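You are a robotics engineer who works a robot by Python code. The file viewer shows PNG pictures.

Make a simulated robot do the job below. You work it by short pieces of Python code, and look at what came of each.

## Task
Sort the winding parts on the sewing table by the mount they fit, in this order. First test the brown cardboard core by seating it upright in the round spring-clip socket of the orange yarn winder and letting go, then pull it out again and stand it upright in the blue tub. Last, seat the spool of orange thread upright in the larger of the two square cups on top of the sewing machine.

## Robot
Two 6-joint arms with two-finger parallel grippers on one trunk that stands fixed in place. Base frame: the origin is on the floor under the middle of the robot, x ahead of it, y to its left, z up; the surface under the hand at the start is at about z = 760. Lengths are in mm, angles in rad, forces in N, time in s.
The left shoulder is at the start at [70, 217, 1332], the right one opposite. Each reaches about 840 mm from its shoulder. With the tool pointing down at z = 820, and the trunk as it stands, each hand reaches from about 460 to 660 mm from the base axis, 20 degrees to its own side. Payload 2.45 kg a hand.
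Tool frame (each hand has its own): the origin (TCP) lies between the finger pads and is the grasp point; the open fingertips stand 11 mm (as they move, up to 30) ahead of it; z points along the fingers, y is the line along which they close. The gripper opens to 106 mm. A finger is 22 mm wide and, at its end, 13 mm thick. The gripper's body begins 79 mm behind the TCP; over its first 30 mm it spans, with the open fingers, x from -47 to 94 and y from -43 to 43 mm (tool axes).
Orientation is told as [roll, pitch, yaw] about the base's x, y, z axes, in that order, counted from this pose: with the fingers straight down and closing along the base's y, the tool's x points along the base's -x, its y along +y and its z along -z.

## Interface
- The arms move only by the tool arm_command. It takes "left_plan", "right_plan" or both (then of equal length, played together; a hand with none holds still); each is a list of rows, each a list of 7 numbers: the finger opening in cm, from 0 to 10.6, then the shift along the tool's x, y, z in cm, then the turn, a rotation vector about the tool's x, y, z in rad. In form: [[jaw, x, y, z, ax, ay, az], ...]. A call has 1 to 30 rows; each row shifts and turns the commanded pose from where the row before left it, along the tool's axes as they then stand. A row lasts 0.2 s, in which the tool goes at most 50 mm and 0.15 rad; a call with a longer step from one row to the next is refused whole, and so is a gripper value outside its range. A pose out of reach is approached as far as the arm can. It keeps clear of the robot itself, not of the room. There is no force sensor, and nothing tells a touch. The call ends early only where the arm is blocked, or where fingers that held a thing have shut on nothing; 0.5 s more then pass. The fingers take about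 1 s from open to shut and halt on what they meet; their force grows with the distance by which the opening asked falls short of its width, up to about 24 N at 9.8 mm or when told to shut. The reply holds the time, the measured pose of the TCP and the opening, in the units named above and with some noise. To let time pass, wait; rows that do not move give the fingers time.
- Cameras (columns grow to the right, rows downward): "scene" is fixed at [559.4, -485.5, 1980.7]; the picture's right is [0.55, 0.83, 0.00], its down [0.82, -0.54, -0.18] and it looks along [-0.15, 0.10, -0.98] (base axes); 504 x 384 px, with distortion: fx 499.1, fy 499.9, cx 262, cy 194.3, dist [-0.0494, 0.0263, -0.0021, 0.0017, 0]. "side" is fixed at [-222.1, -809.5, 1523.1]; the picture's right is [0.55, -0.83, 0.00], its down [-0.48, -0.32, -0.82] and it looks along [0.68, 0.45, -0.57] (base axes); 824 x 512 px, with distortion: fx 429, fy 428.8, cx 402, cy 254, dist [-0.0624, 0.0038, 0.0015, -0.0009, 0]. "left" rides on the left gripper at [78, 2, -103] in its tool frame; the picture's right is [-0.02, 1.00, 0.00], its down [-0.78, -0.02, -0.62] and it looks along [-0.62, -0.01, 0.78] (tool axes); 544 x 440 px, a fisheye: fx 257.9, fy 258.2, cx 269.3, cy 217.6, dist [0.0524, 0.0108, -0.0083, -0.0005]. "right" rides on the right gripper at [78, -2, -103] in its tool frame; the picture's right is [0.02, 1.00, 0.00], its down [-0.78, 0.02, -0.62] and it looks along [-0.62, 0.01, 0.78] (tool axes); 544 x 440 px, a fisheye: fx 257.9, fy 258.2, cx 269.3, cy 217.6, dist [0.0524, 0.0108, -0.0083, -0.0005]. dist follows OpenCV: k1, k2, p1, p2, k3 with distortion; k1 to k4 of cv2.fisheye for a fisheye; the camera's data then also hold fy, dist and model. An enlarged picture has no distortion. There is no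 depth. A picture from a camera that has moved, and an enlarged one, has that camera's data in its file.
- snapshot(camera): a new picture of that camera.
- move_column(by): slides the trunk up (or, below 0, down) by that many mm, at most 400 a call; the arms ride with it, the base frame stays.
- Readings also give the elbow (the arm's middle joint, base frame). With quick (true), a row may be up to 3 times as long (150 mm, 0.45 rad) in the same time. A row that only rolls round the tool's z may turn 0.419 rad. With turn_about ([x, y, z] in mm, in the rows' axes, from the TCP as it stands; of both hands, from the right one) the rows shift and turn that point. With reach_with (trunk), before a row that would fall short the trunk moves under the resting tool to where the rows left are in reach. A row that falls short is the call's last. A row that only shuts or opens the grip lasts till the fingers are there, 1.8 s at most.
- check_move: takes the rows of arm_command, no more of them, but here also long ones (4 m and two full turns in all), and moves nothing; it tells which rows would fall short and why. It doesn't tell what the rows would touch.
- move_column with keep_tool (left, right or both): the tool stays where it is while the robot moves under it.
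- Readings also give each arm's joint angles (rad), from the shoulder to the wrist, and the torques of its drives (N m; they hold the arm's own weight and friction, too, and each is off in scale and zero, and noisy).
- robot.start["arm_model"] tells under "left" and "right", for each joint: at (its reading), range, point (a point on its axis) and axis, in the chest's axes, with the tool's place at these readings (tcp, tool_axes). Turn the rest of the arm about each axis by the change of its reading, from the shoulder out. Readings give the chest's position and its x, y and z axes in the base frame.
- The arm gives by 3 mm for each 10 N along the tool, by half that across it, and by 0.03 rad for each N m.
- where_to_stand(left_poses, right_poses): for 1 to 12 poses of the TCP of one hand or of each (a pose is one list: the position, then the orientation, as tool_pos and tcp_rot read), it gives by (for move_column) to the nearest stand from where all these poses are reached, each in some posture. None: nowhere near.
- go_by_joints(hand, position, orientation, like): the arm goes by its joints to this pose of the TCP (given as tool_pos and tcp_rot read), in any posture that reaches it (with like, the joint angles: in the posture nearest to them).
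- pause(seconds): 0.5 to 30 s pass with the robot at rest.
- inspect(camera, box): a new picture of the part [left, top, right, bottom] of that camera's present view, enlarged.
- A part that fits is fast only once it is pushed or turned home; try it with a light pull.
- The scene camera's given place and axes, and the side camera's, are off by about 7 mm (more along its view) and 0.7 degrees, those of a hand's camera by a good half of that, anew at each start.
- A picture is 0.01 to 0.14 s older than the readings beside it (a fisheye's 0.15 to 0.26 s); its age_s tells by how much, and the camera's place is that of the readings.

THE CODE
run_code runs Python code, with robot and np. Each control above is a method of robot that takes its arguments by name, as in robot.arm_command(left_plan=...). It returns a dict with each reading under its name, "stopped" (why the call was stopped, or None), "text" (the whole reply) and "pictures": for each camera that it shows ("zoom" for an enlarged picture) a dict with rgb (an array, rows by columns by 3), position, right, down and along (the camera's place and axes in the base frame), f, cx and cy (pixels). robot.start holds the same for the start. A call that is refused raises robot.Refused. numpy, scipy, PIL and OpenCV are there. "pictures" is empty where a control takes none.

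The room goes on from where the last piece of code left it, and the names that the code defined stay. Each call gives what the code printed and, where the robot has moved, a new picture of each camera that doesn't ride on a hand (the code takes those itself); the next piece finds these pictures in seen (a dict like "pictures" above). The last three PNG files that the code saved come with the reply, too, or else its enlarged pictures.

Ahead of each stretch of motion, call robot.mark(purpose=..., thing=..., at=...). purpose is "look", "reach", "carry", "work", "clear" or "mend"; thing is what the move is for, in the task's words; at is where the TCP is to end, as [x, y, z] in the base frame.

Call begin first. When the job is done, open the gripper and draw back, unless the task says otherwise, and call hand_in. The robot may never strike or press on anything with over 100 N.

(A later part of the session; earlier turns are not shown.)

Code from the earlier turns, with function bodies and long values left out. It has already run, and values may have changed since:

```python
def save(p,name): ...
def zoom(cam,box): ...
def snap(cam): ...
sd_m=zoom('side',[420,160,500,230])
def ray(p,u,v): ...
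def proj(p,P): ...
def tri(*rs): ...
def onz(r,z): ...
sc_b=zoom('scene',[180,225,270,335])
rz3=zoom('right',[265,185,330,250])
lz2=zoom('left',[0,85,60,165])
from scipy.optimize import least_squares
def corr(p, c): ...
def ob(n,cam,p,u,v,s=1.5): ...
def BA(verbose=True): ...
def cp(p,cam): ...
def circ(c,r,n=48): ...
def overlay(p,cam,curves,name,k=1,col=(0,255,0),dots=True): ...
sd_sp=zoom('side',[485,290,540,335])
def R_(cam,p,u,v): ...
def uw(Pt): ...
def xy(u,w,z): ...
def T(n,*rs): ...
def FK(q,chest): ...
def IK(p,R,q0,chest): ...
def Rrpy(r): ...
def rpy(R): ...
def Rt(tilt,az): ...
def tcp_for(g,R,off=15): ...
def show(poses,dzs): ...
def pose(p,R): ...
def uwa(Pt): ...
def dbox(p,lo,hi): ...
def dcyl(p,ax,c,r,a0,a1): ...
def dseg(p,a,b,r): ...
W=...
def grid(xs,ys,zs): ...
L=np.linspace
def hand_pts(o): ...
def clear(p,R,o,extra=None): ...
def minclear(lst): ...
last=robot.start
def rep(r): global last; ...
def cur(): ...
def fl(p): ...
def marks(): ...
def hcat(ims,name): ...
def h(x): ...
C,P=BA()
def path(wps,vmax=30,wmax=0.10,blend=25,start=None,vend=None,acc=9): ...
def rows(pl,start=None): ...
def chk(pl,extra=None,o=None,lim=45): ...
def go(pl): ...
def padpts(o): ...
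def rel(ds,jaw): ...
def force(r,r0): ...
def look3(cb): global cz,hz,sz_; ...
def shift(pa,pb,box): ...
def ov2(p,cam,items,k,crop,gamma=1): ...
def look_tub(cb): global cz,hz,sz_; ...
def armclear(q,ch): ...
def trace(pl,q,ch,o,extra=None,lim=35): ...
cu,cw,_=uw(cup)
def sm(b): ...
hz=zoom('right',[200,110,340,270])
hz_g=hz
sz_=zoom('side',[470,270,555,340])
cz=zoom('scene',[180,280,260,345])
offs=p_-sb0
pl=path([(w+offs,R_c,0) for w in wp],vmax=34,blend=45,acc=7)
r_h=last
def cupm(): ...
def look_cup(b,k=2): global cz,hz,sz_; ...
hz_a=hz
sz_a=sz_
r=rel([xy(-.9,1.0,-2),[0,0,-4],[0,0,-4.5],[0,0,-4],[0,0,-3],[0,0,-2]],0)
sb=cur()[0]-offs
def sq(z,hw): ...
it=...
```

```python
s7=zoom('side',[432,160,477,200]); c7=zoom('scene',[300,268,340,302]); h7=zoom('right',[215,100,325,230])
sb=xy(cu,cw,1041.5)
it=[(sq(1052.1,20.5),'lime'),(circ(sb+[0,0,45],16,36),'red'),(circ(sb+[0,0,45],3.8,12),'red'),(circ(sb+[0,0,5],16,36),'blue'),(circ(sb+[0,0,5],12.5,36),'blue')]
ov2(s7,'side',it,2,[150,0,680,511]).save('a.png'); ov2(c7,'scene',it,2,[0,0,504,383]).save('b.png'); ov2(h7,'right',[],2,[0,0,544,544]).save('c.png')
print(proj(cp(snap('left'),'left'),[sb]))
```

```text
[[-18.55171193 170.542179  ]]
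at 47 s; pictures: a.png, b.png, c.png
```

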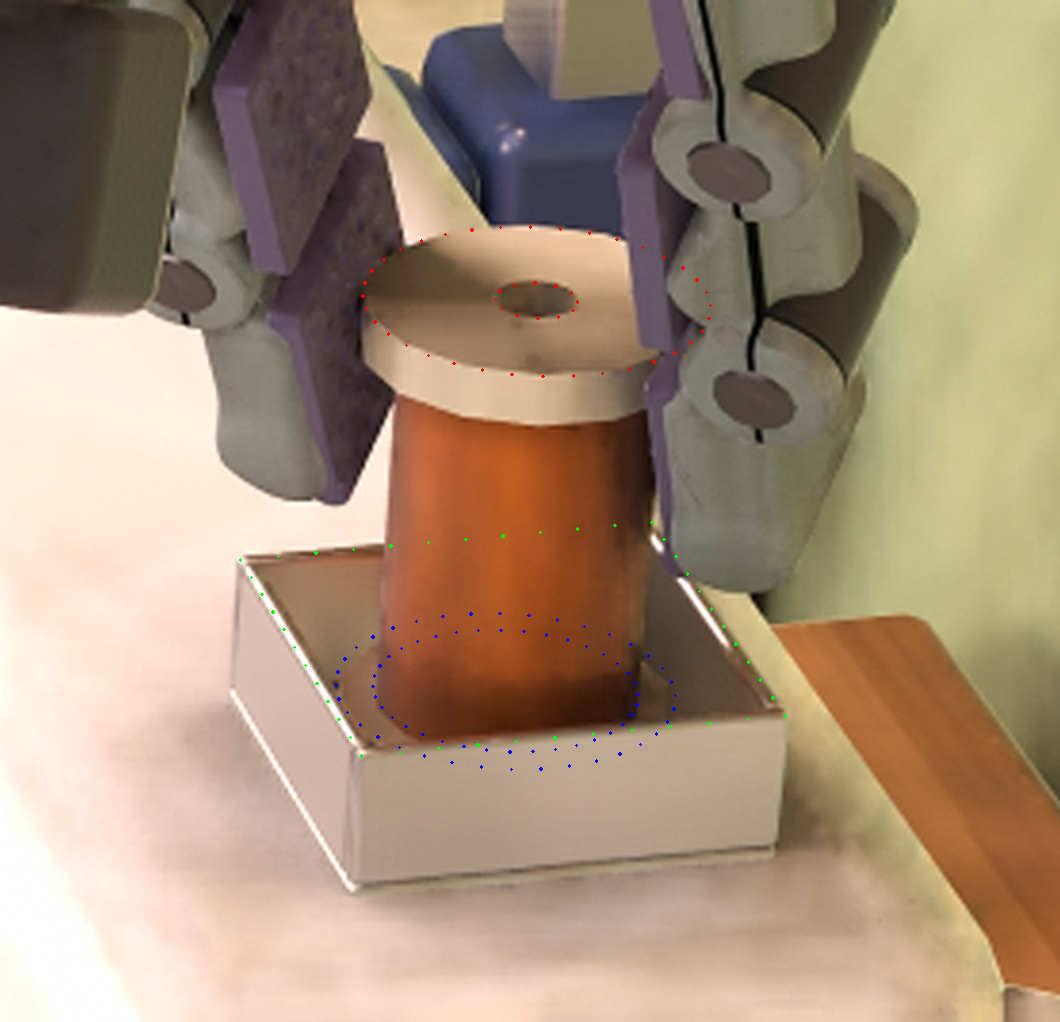

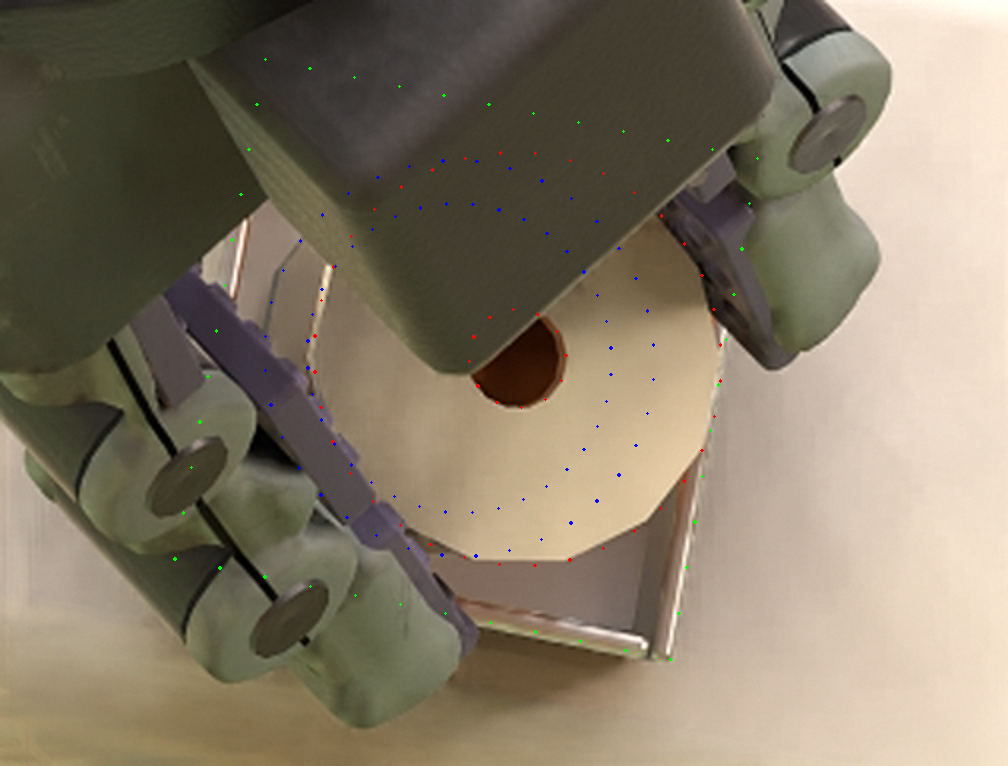

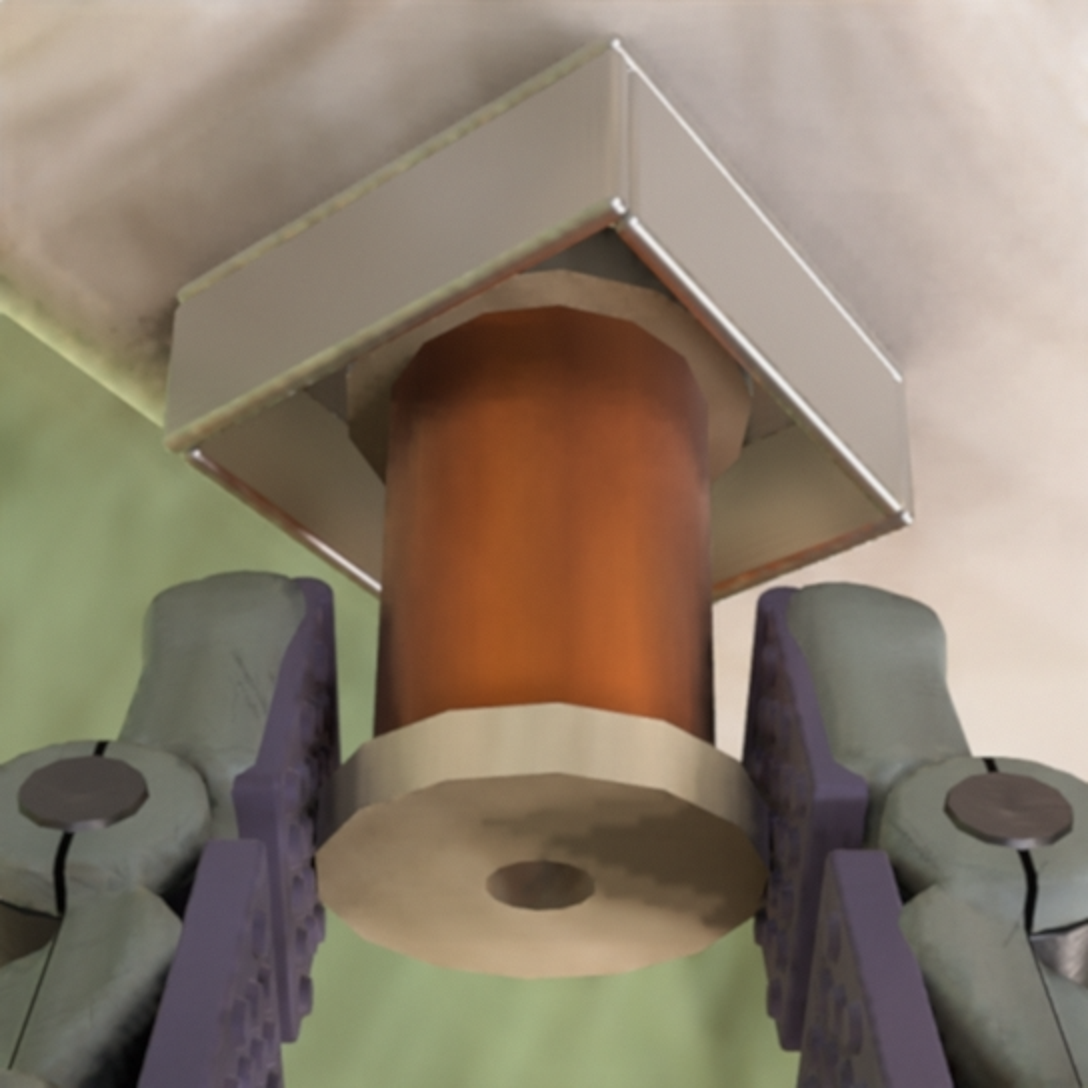

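```python
top=T('spool top on table',R_('side',sd_sp,409,177.5),R_('scene',sc_b,235.5,318.5))
it=[(circ(top,16,36),'lime'),(circ(top-[0,0,45],16,36),'red'),(circ(top-[0,0,48],16,36),'blue')]
ov2(sd_sp,'side',it,4,[280,110,510,400]).save('a.png')
top2=T('spool top now',R_('side',s7,150+h(537.5),h(298.5)),R_('scene',c7,h(518),h(359)))
t3=top2+[0.3,0.3,15.7]
it=[(circ(t3,16,36),'lime'),(circ(t3-[0,0,45],16,36),'red'),(circ(t3-[0,0,48],16,36),'blue')]
ov2(sz_a,'side',it,5,[290,140,480,380]).save('b.png')
ov2(hz_a,'right',[],5,[200,90,340,190]).save('c.png')
```

```text
spool top on table [ 574.6 -603.1  803.8] uw [-20.2 832.8 803.8] [0.1, 0.1]
spool top now [ 622.3 -396.3 1086.7] uw [ 159.8  720.3 1086.7] [0.0, 0.0]
at 47 s; pictures: a.png, b.png, c.png
```

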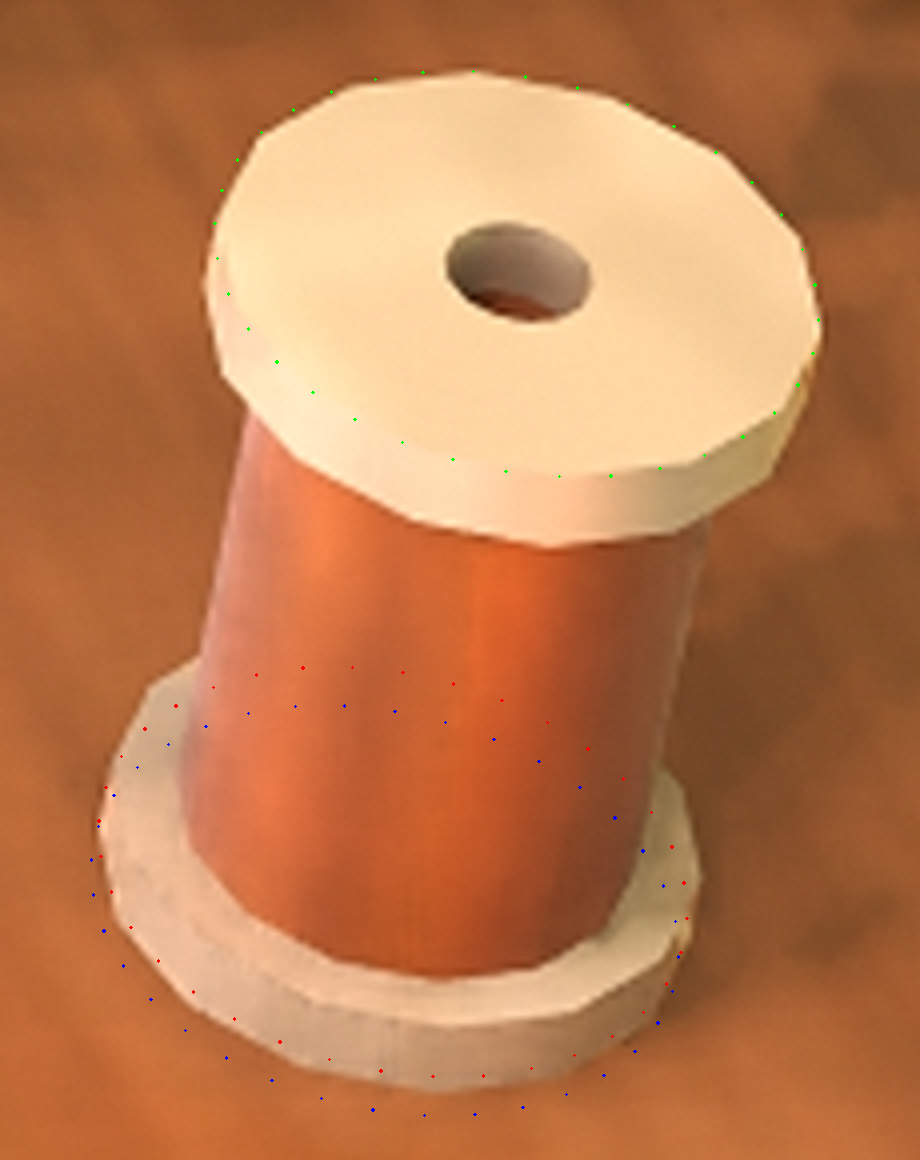

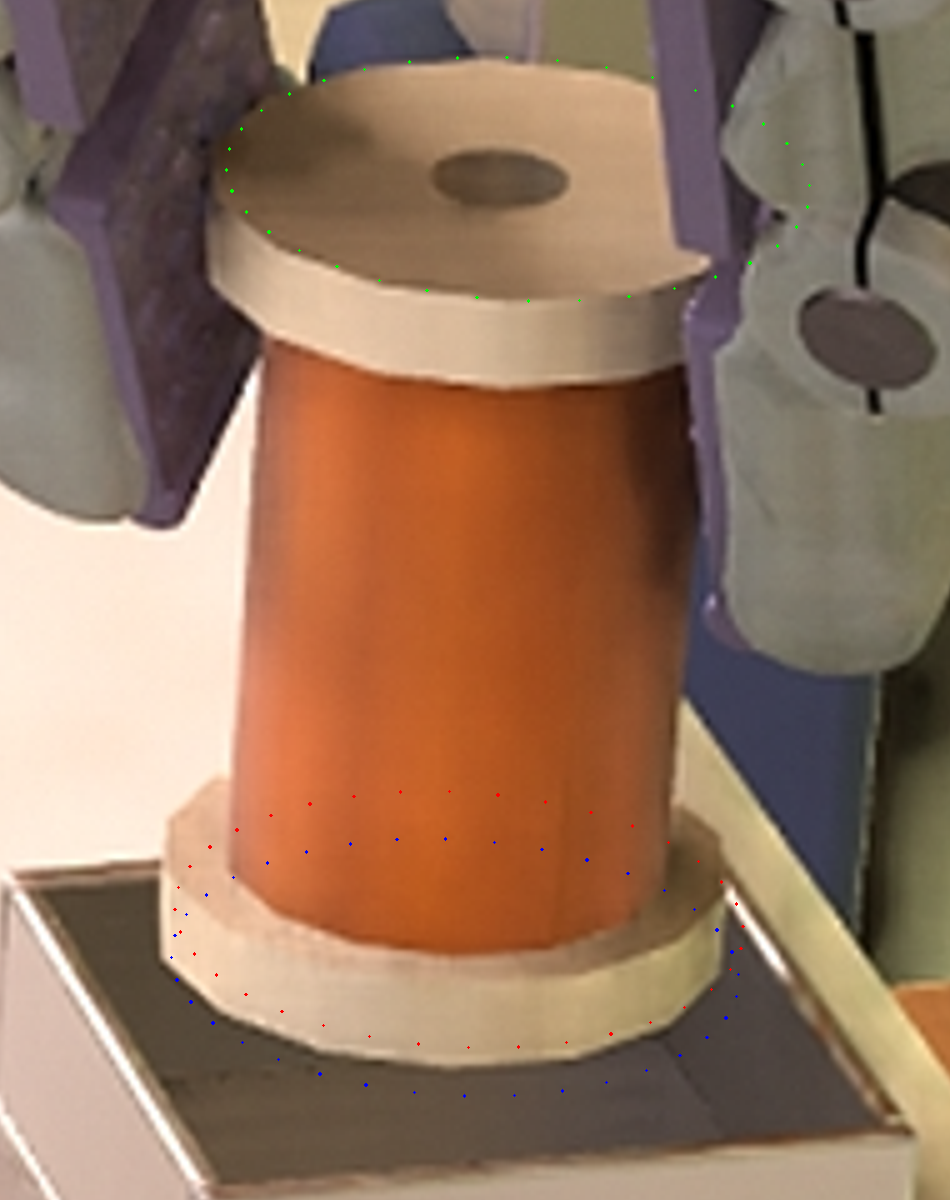

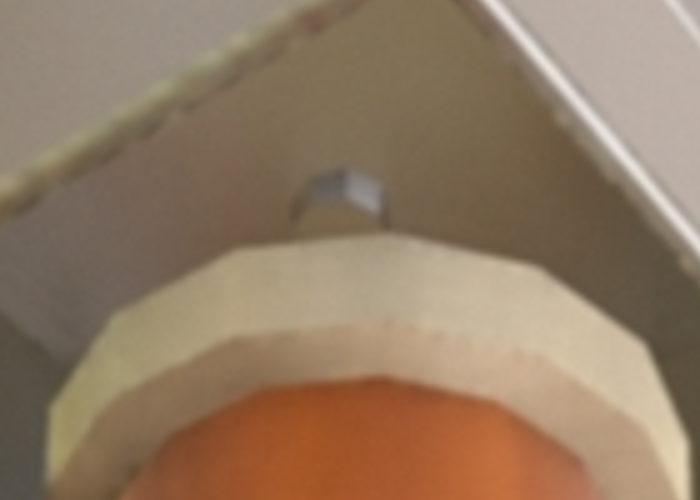

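```python
def dline(q,a,b,uv):
    A,B=proj(q,[a,b]); n=np.array([B[1]-A[1],A[0]-B[0]]); return (np.array(uv)-A)@n/np.linalg.norm(n)
def hh(u,v): return np.array([h(u),h(v)])
def dcirc(q,c,r,uv):
    U=proj(q,circ(c,r,720)); i=np.linalg.norm(U-uv,axis=1).argmin(); m=U.mean(0); return np.linalg.norm(U[i]-uv)*np.sign((uv-U[i])@(U[i]-m))
def f(x):
    q=corr(cp(h7,'right'),x[:6]); hw=20.8; H,D,th=x[6:9]; top=xy(cu+x[9],cw+x[10],1052.3+x[11]); r=[]
    for (a,b),t,ft in (((-1,-1),(618,200),(615,38)),((1,-1),(913,519),(903,378)),((-1,1),(163,445),(177,295))):
        r+=list(proj(q,xy(cu+a*hw,cw+b*hw,1052.3))[0]-hh(*t))+list(proj(q,xy(cu+a*hw,cw+b*hw,1052.3-H))[0]-hh(*ft))
    i=hw-th
    for (a,b),t in (((-1,-1),(614,228)),((1,-1),(886,514)),((-1,1),(197,449))): r+=list(proj(q,xy(cu+a*i,cw+b*i,1052.3))[0]-hh(*t))
    for uv in((305,390),(345,420)): r.append(dline(q,xy(cu-i,cw+i,1052.3-D),xy(cu+i,cw+i,1052.3-D),hh(*uv)))
    for uv in((750,442),(793,421)): r.append(dline(q,xy(cu+i,cw-i,1052.3-D),xy(cu+i,cw+i,1052.3-D),hh(*uv)))
    r+=list(proj(q,top)[0]-hh(541,885))
    r+=list(x[3:6]/.006)+[x[9]/.3,(x[10]-.1)/.3]
    return np.array(r)
s=least_squares(f,np.r_[np.zeros(6),14,13,2,0,0,34]); print(s.x.round(3),s.fun.round(1))
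```

```text
[-2.2740e+00 -1.6800e+00 -2.1840e+00 -3.0000e-03  8.0000e-03  5.0000e-03
  1.4208e+01  1.2954e+01  1.7200e+00 -9.5000e-02  2.2800e-01  3.4664e+01] [-0.1 -0.   0.7 -0.1  0.8  0.2  0.2 -0.8  0.3 -0.4  0.8  0.9 -1.5 -0.2
 -0.5  1.2 -0.4 -0.8 -0.2  0.4  0.6 -0.4  0.3  0.  -0.5  1.3  0.9 -0.3
  0.4]
at 47 s; pictures: none, as the robot has not moved
```

```python
p_,R_c=cur()
robot.mark(purpose='clear',thing='spool of orange thread, seated in the larger cup',at=fl(p_-70*R_c[:,2]+[0,0,10]))
r=rep(robot.arm_command(right_plan=[[0,*[float(x) for x in R_c.T@np.array([0,0,3.0])/10],0,0,0],[0,0,0,0,0,0,0],[5.6,0,0,0,0,0,0]]))
s8=zoom('side',[432,160,477,200]); c8=zoom('scene',[300,268,340,302]); h8=zoom('right',[215,100,325,230])
sb=xy(cu,cw,1041.5)
it=[(sq(1052.1,20.5),'lime'),(circ(sb+[0,0,45],16,36),'red'),(circ(sb+[0,0,45],3.8,12),'red'),(circ(sb+[0,0,4],16,36),'blue'),(circ(sb+[0,0,4],12.3,36),'blue')]
ov2(s8,'side',it,2,[150,0,680,511]).save('a.png'); ov2(c8,'scene',it,2,[0,0,504,383]).save('b.png'); ov2(h8,'right',[],2,[0,0,544,544]).save('c.png')
```

```text
t 48.1 stopped None pos [615.3, -397.3, 1096.1] uw [ 154.1  716.  1096.1] rot [-0.004, -0.49, 0.127] open 55.3
  q [0.754, 0.623, 0.0, 1.574, 0.681, -1.834, -0.096] tq [15.86, 7.21, -0.19, 4.97, 0.05, 0.64, -0.07] chest [3.4, -2.8, 1241.6]
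at 48 s; pictures: scene, side, a.png, b.png, c.png
```

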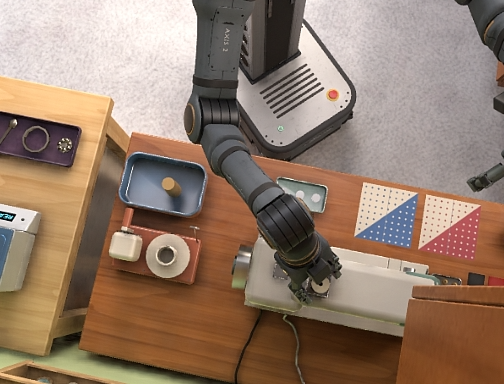

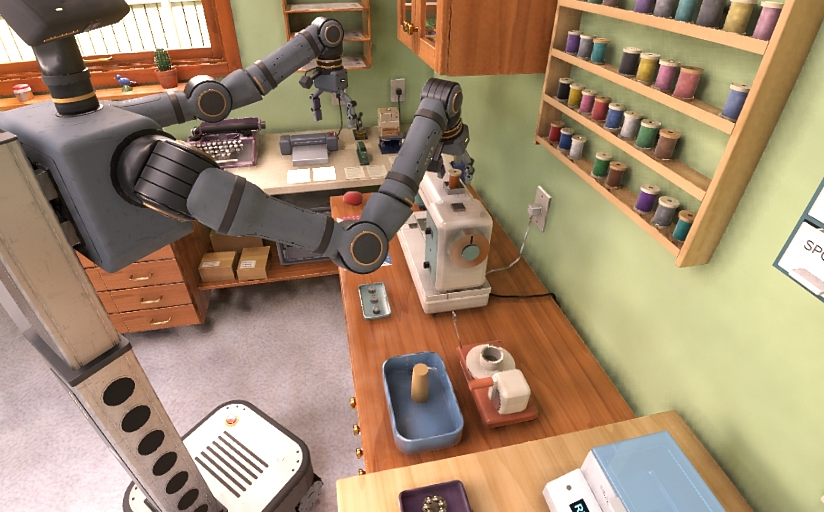

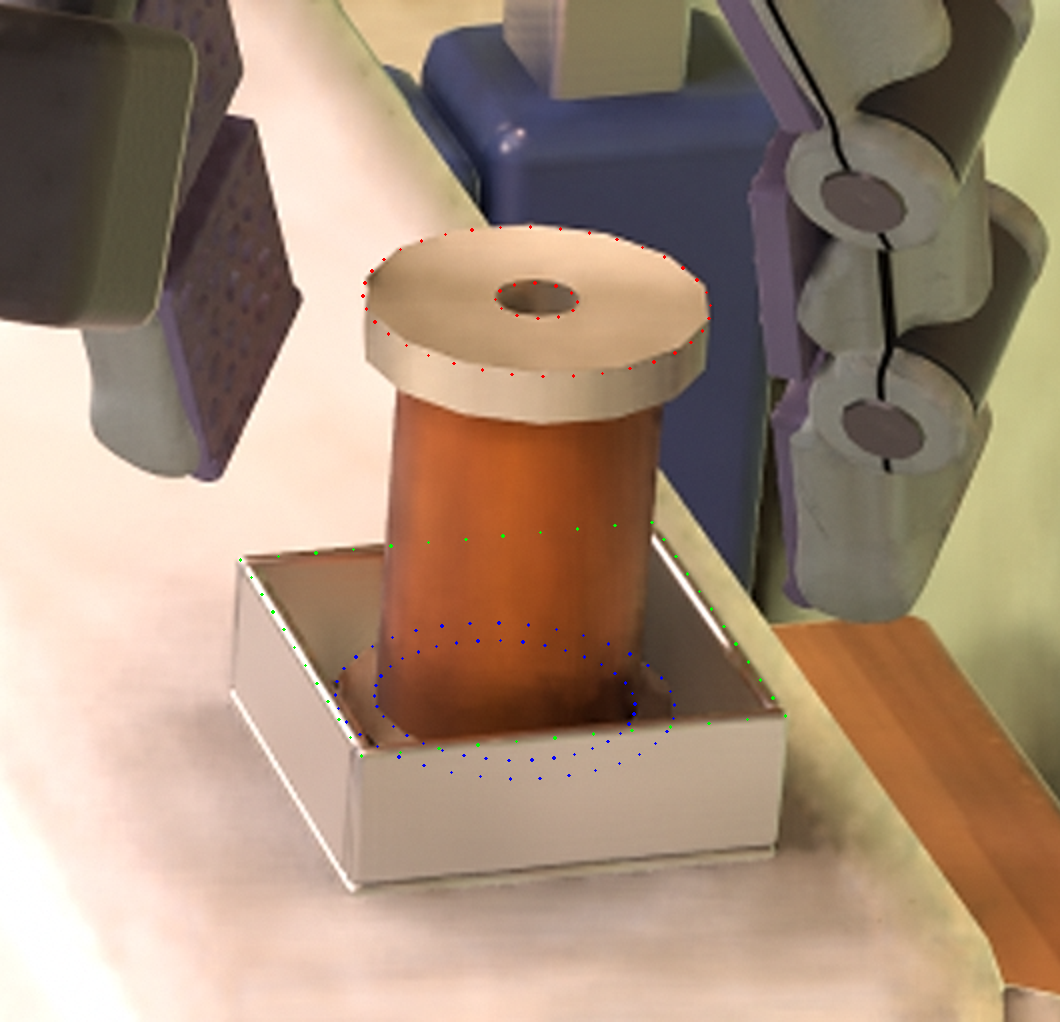

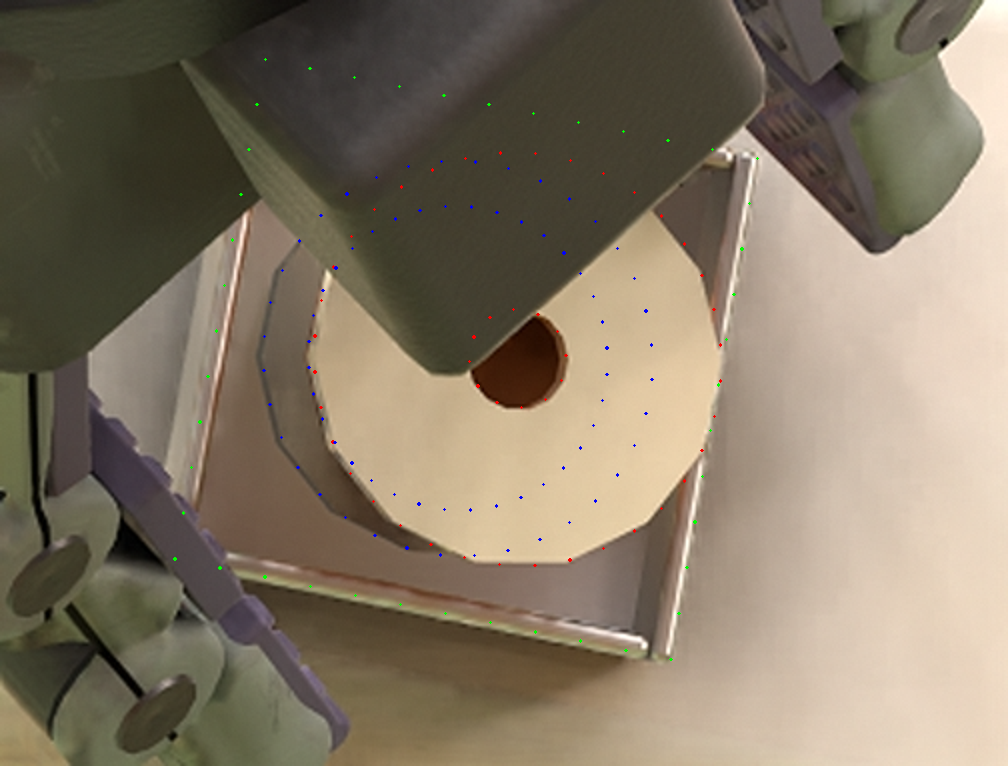

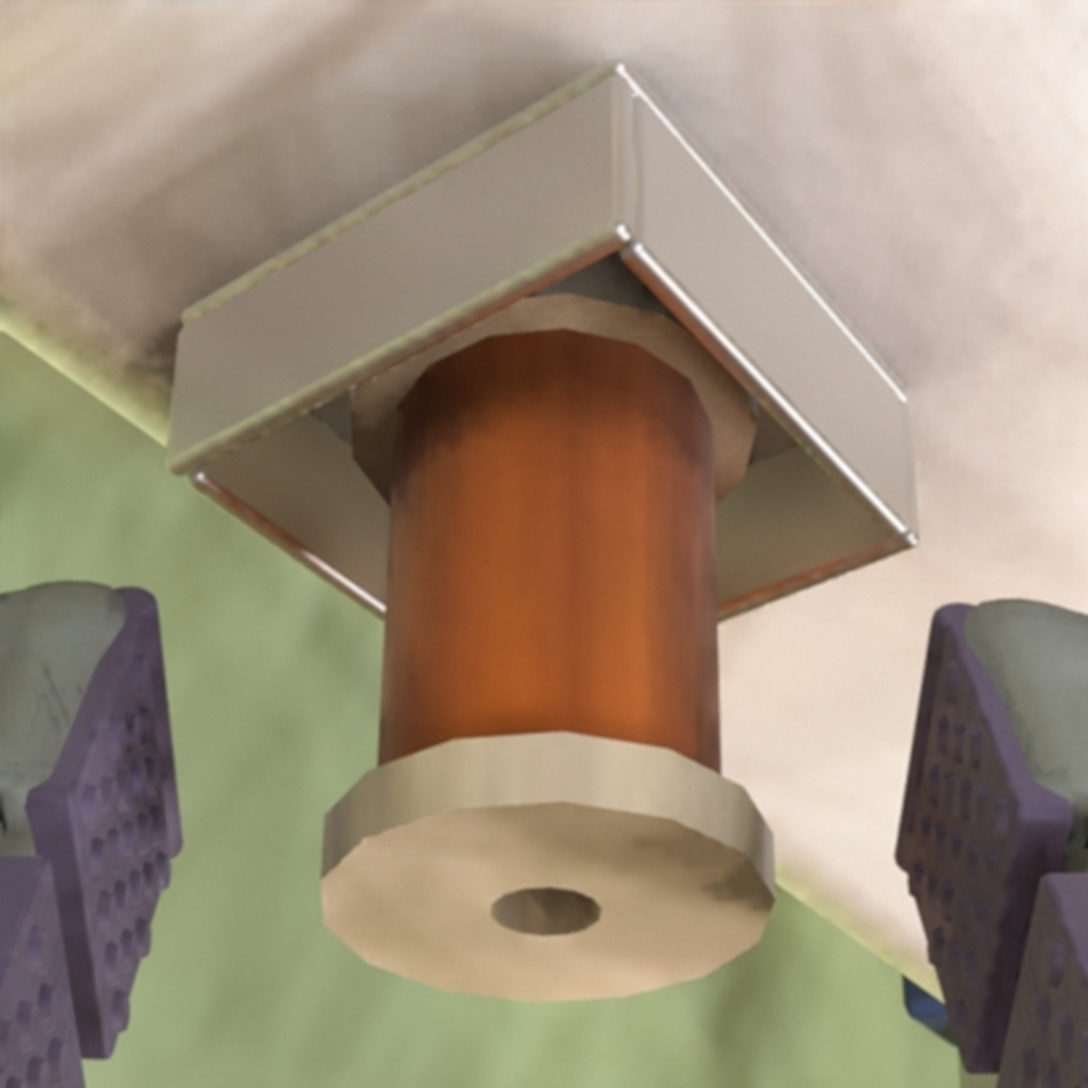

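```python
p_,R_c=cur()
W['spool']=lambda p:dcyl(p,2,[cu,cw],16.2,1040,1087)
pl=path([(p_-62*R_c[:,2],R_c,106),(xy(65,625,1170),R_c,106)],vmax=28,blend=30,acc=8)
m=minclear([clear(p,R,o) for p,R,j in pl for o in(56,106)]); print(m)
q=trace(pl[::3],last['right_joint angles'],np.array(last['chest position']),106)
t_=robot.check_move(right_plan=rows(pl))['text']; print(t_)
if 'every row' in t_ and min(m.values())>8:
    robot.mark(purpose='clear',thing='spool of orange thread, seated in the larger cup',at=fl(pl[-1][0]))
    go(pl)
    s9=zoom('side',[432,160,477,200]); c9=zoom('scene',[300,268,340,302])
    hcat([ov2(s9,'side',it,1,[150,0,680,511]),ov2(c9,'scene',it,1,[0,0,504,383])],'a.png')
    save(zoom('side',[370,335,545,460]),'b.png'); save(snap('right'),'c.png')
```

```text
{'wheel': 105, 'pillar': 43, 'arm': 31, 'mbase': 244, 'guide': 264, 'winder': 360, 'socket': 352, 'housing': 369, 'tub': 354, 'table': 311, 'cab': 107, 'wall': 139, 'core': 368, 'cups': 18, 'spool': 12}
[ 152.1  714.4 1100.9] [ 0.77  0.62  0.    1.55  0.67 -1.84 -0.11] 0.0 {} {}
[ 126.2  691.8 1148.4] [ 0.8   0.71  0.    1.66  0.8  -1.95 -0.03] 0.0 {} {}
[  77.4  638.7 1166.4] [ 0.6   1.12  0.    1.92  1.23 -1.81  0.23] 0.0 {} {}
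every row is in reach
t 51.5 stopped None pos [487.8, -394.8, 1169.5] uw [  65.8  624.1 1169.5] rot [-0.003, -0.49, 0.125] open 105.8
  q [0.44, 1.456, 0.0, 2.004, 1.496, -1.55, 0.318] tq [8.31, 12.61, -0.26, -0.66, -0.17, 0.7, -0.09] chest [3.9, -1.5, 1238.8]
at 52 s; pictures: scene, side, a.png, b.png, c.png
```

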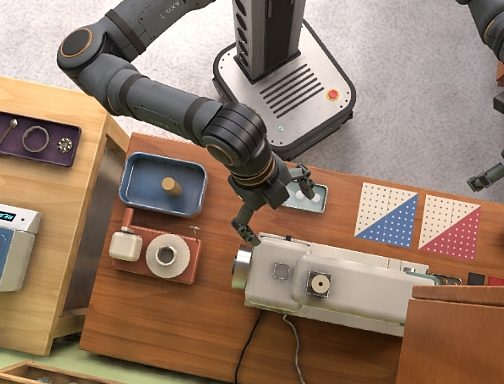

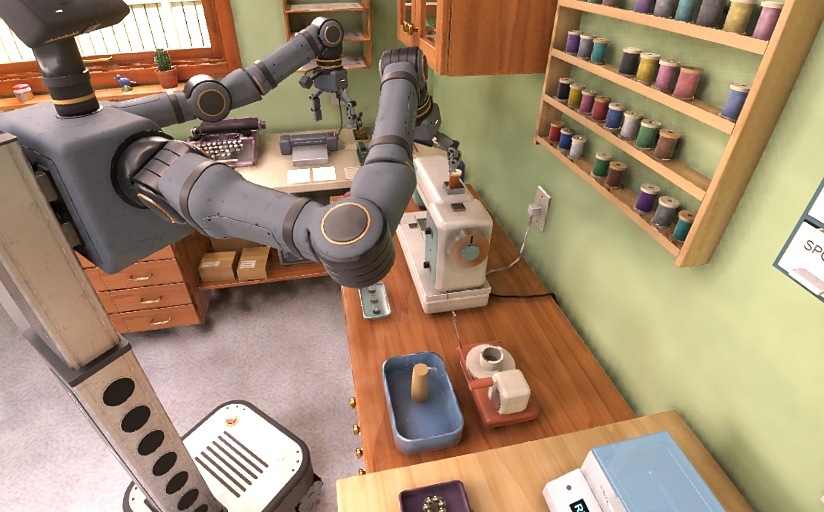

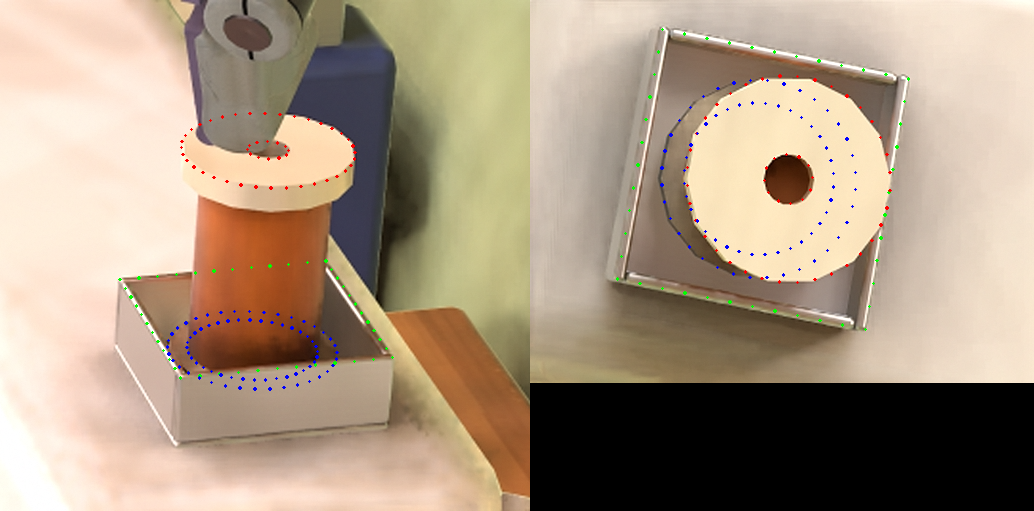

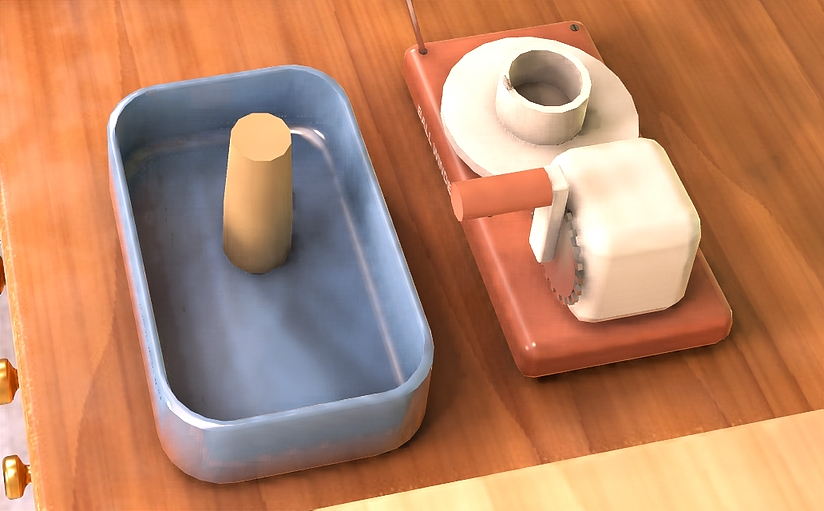

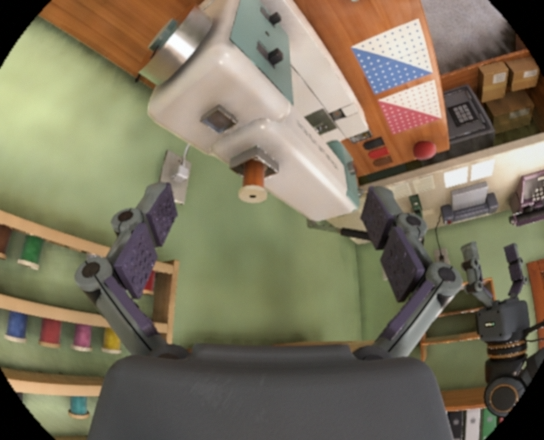

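Request:
hand_in()

```text
Handed in.
```

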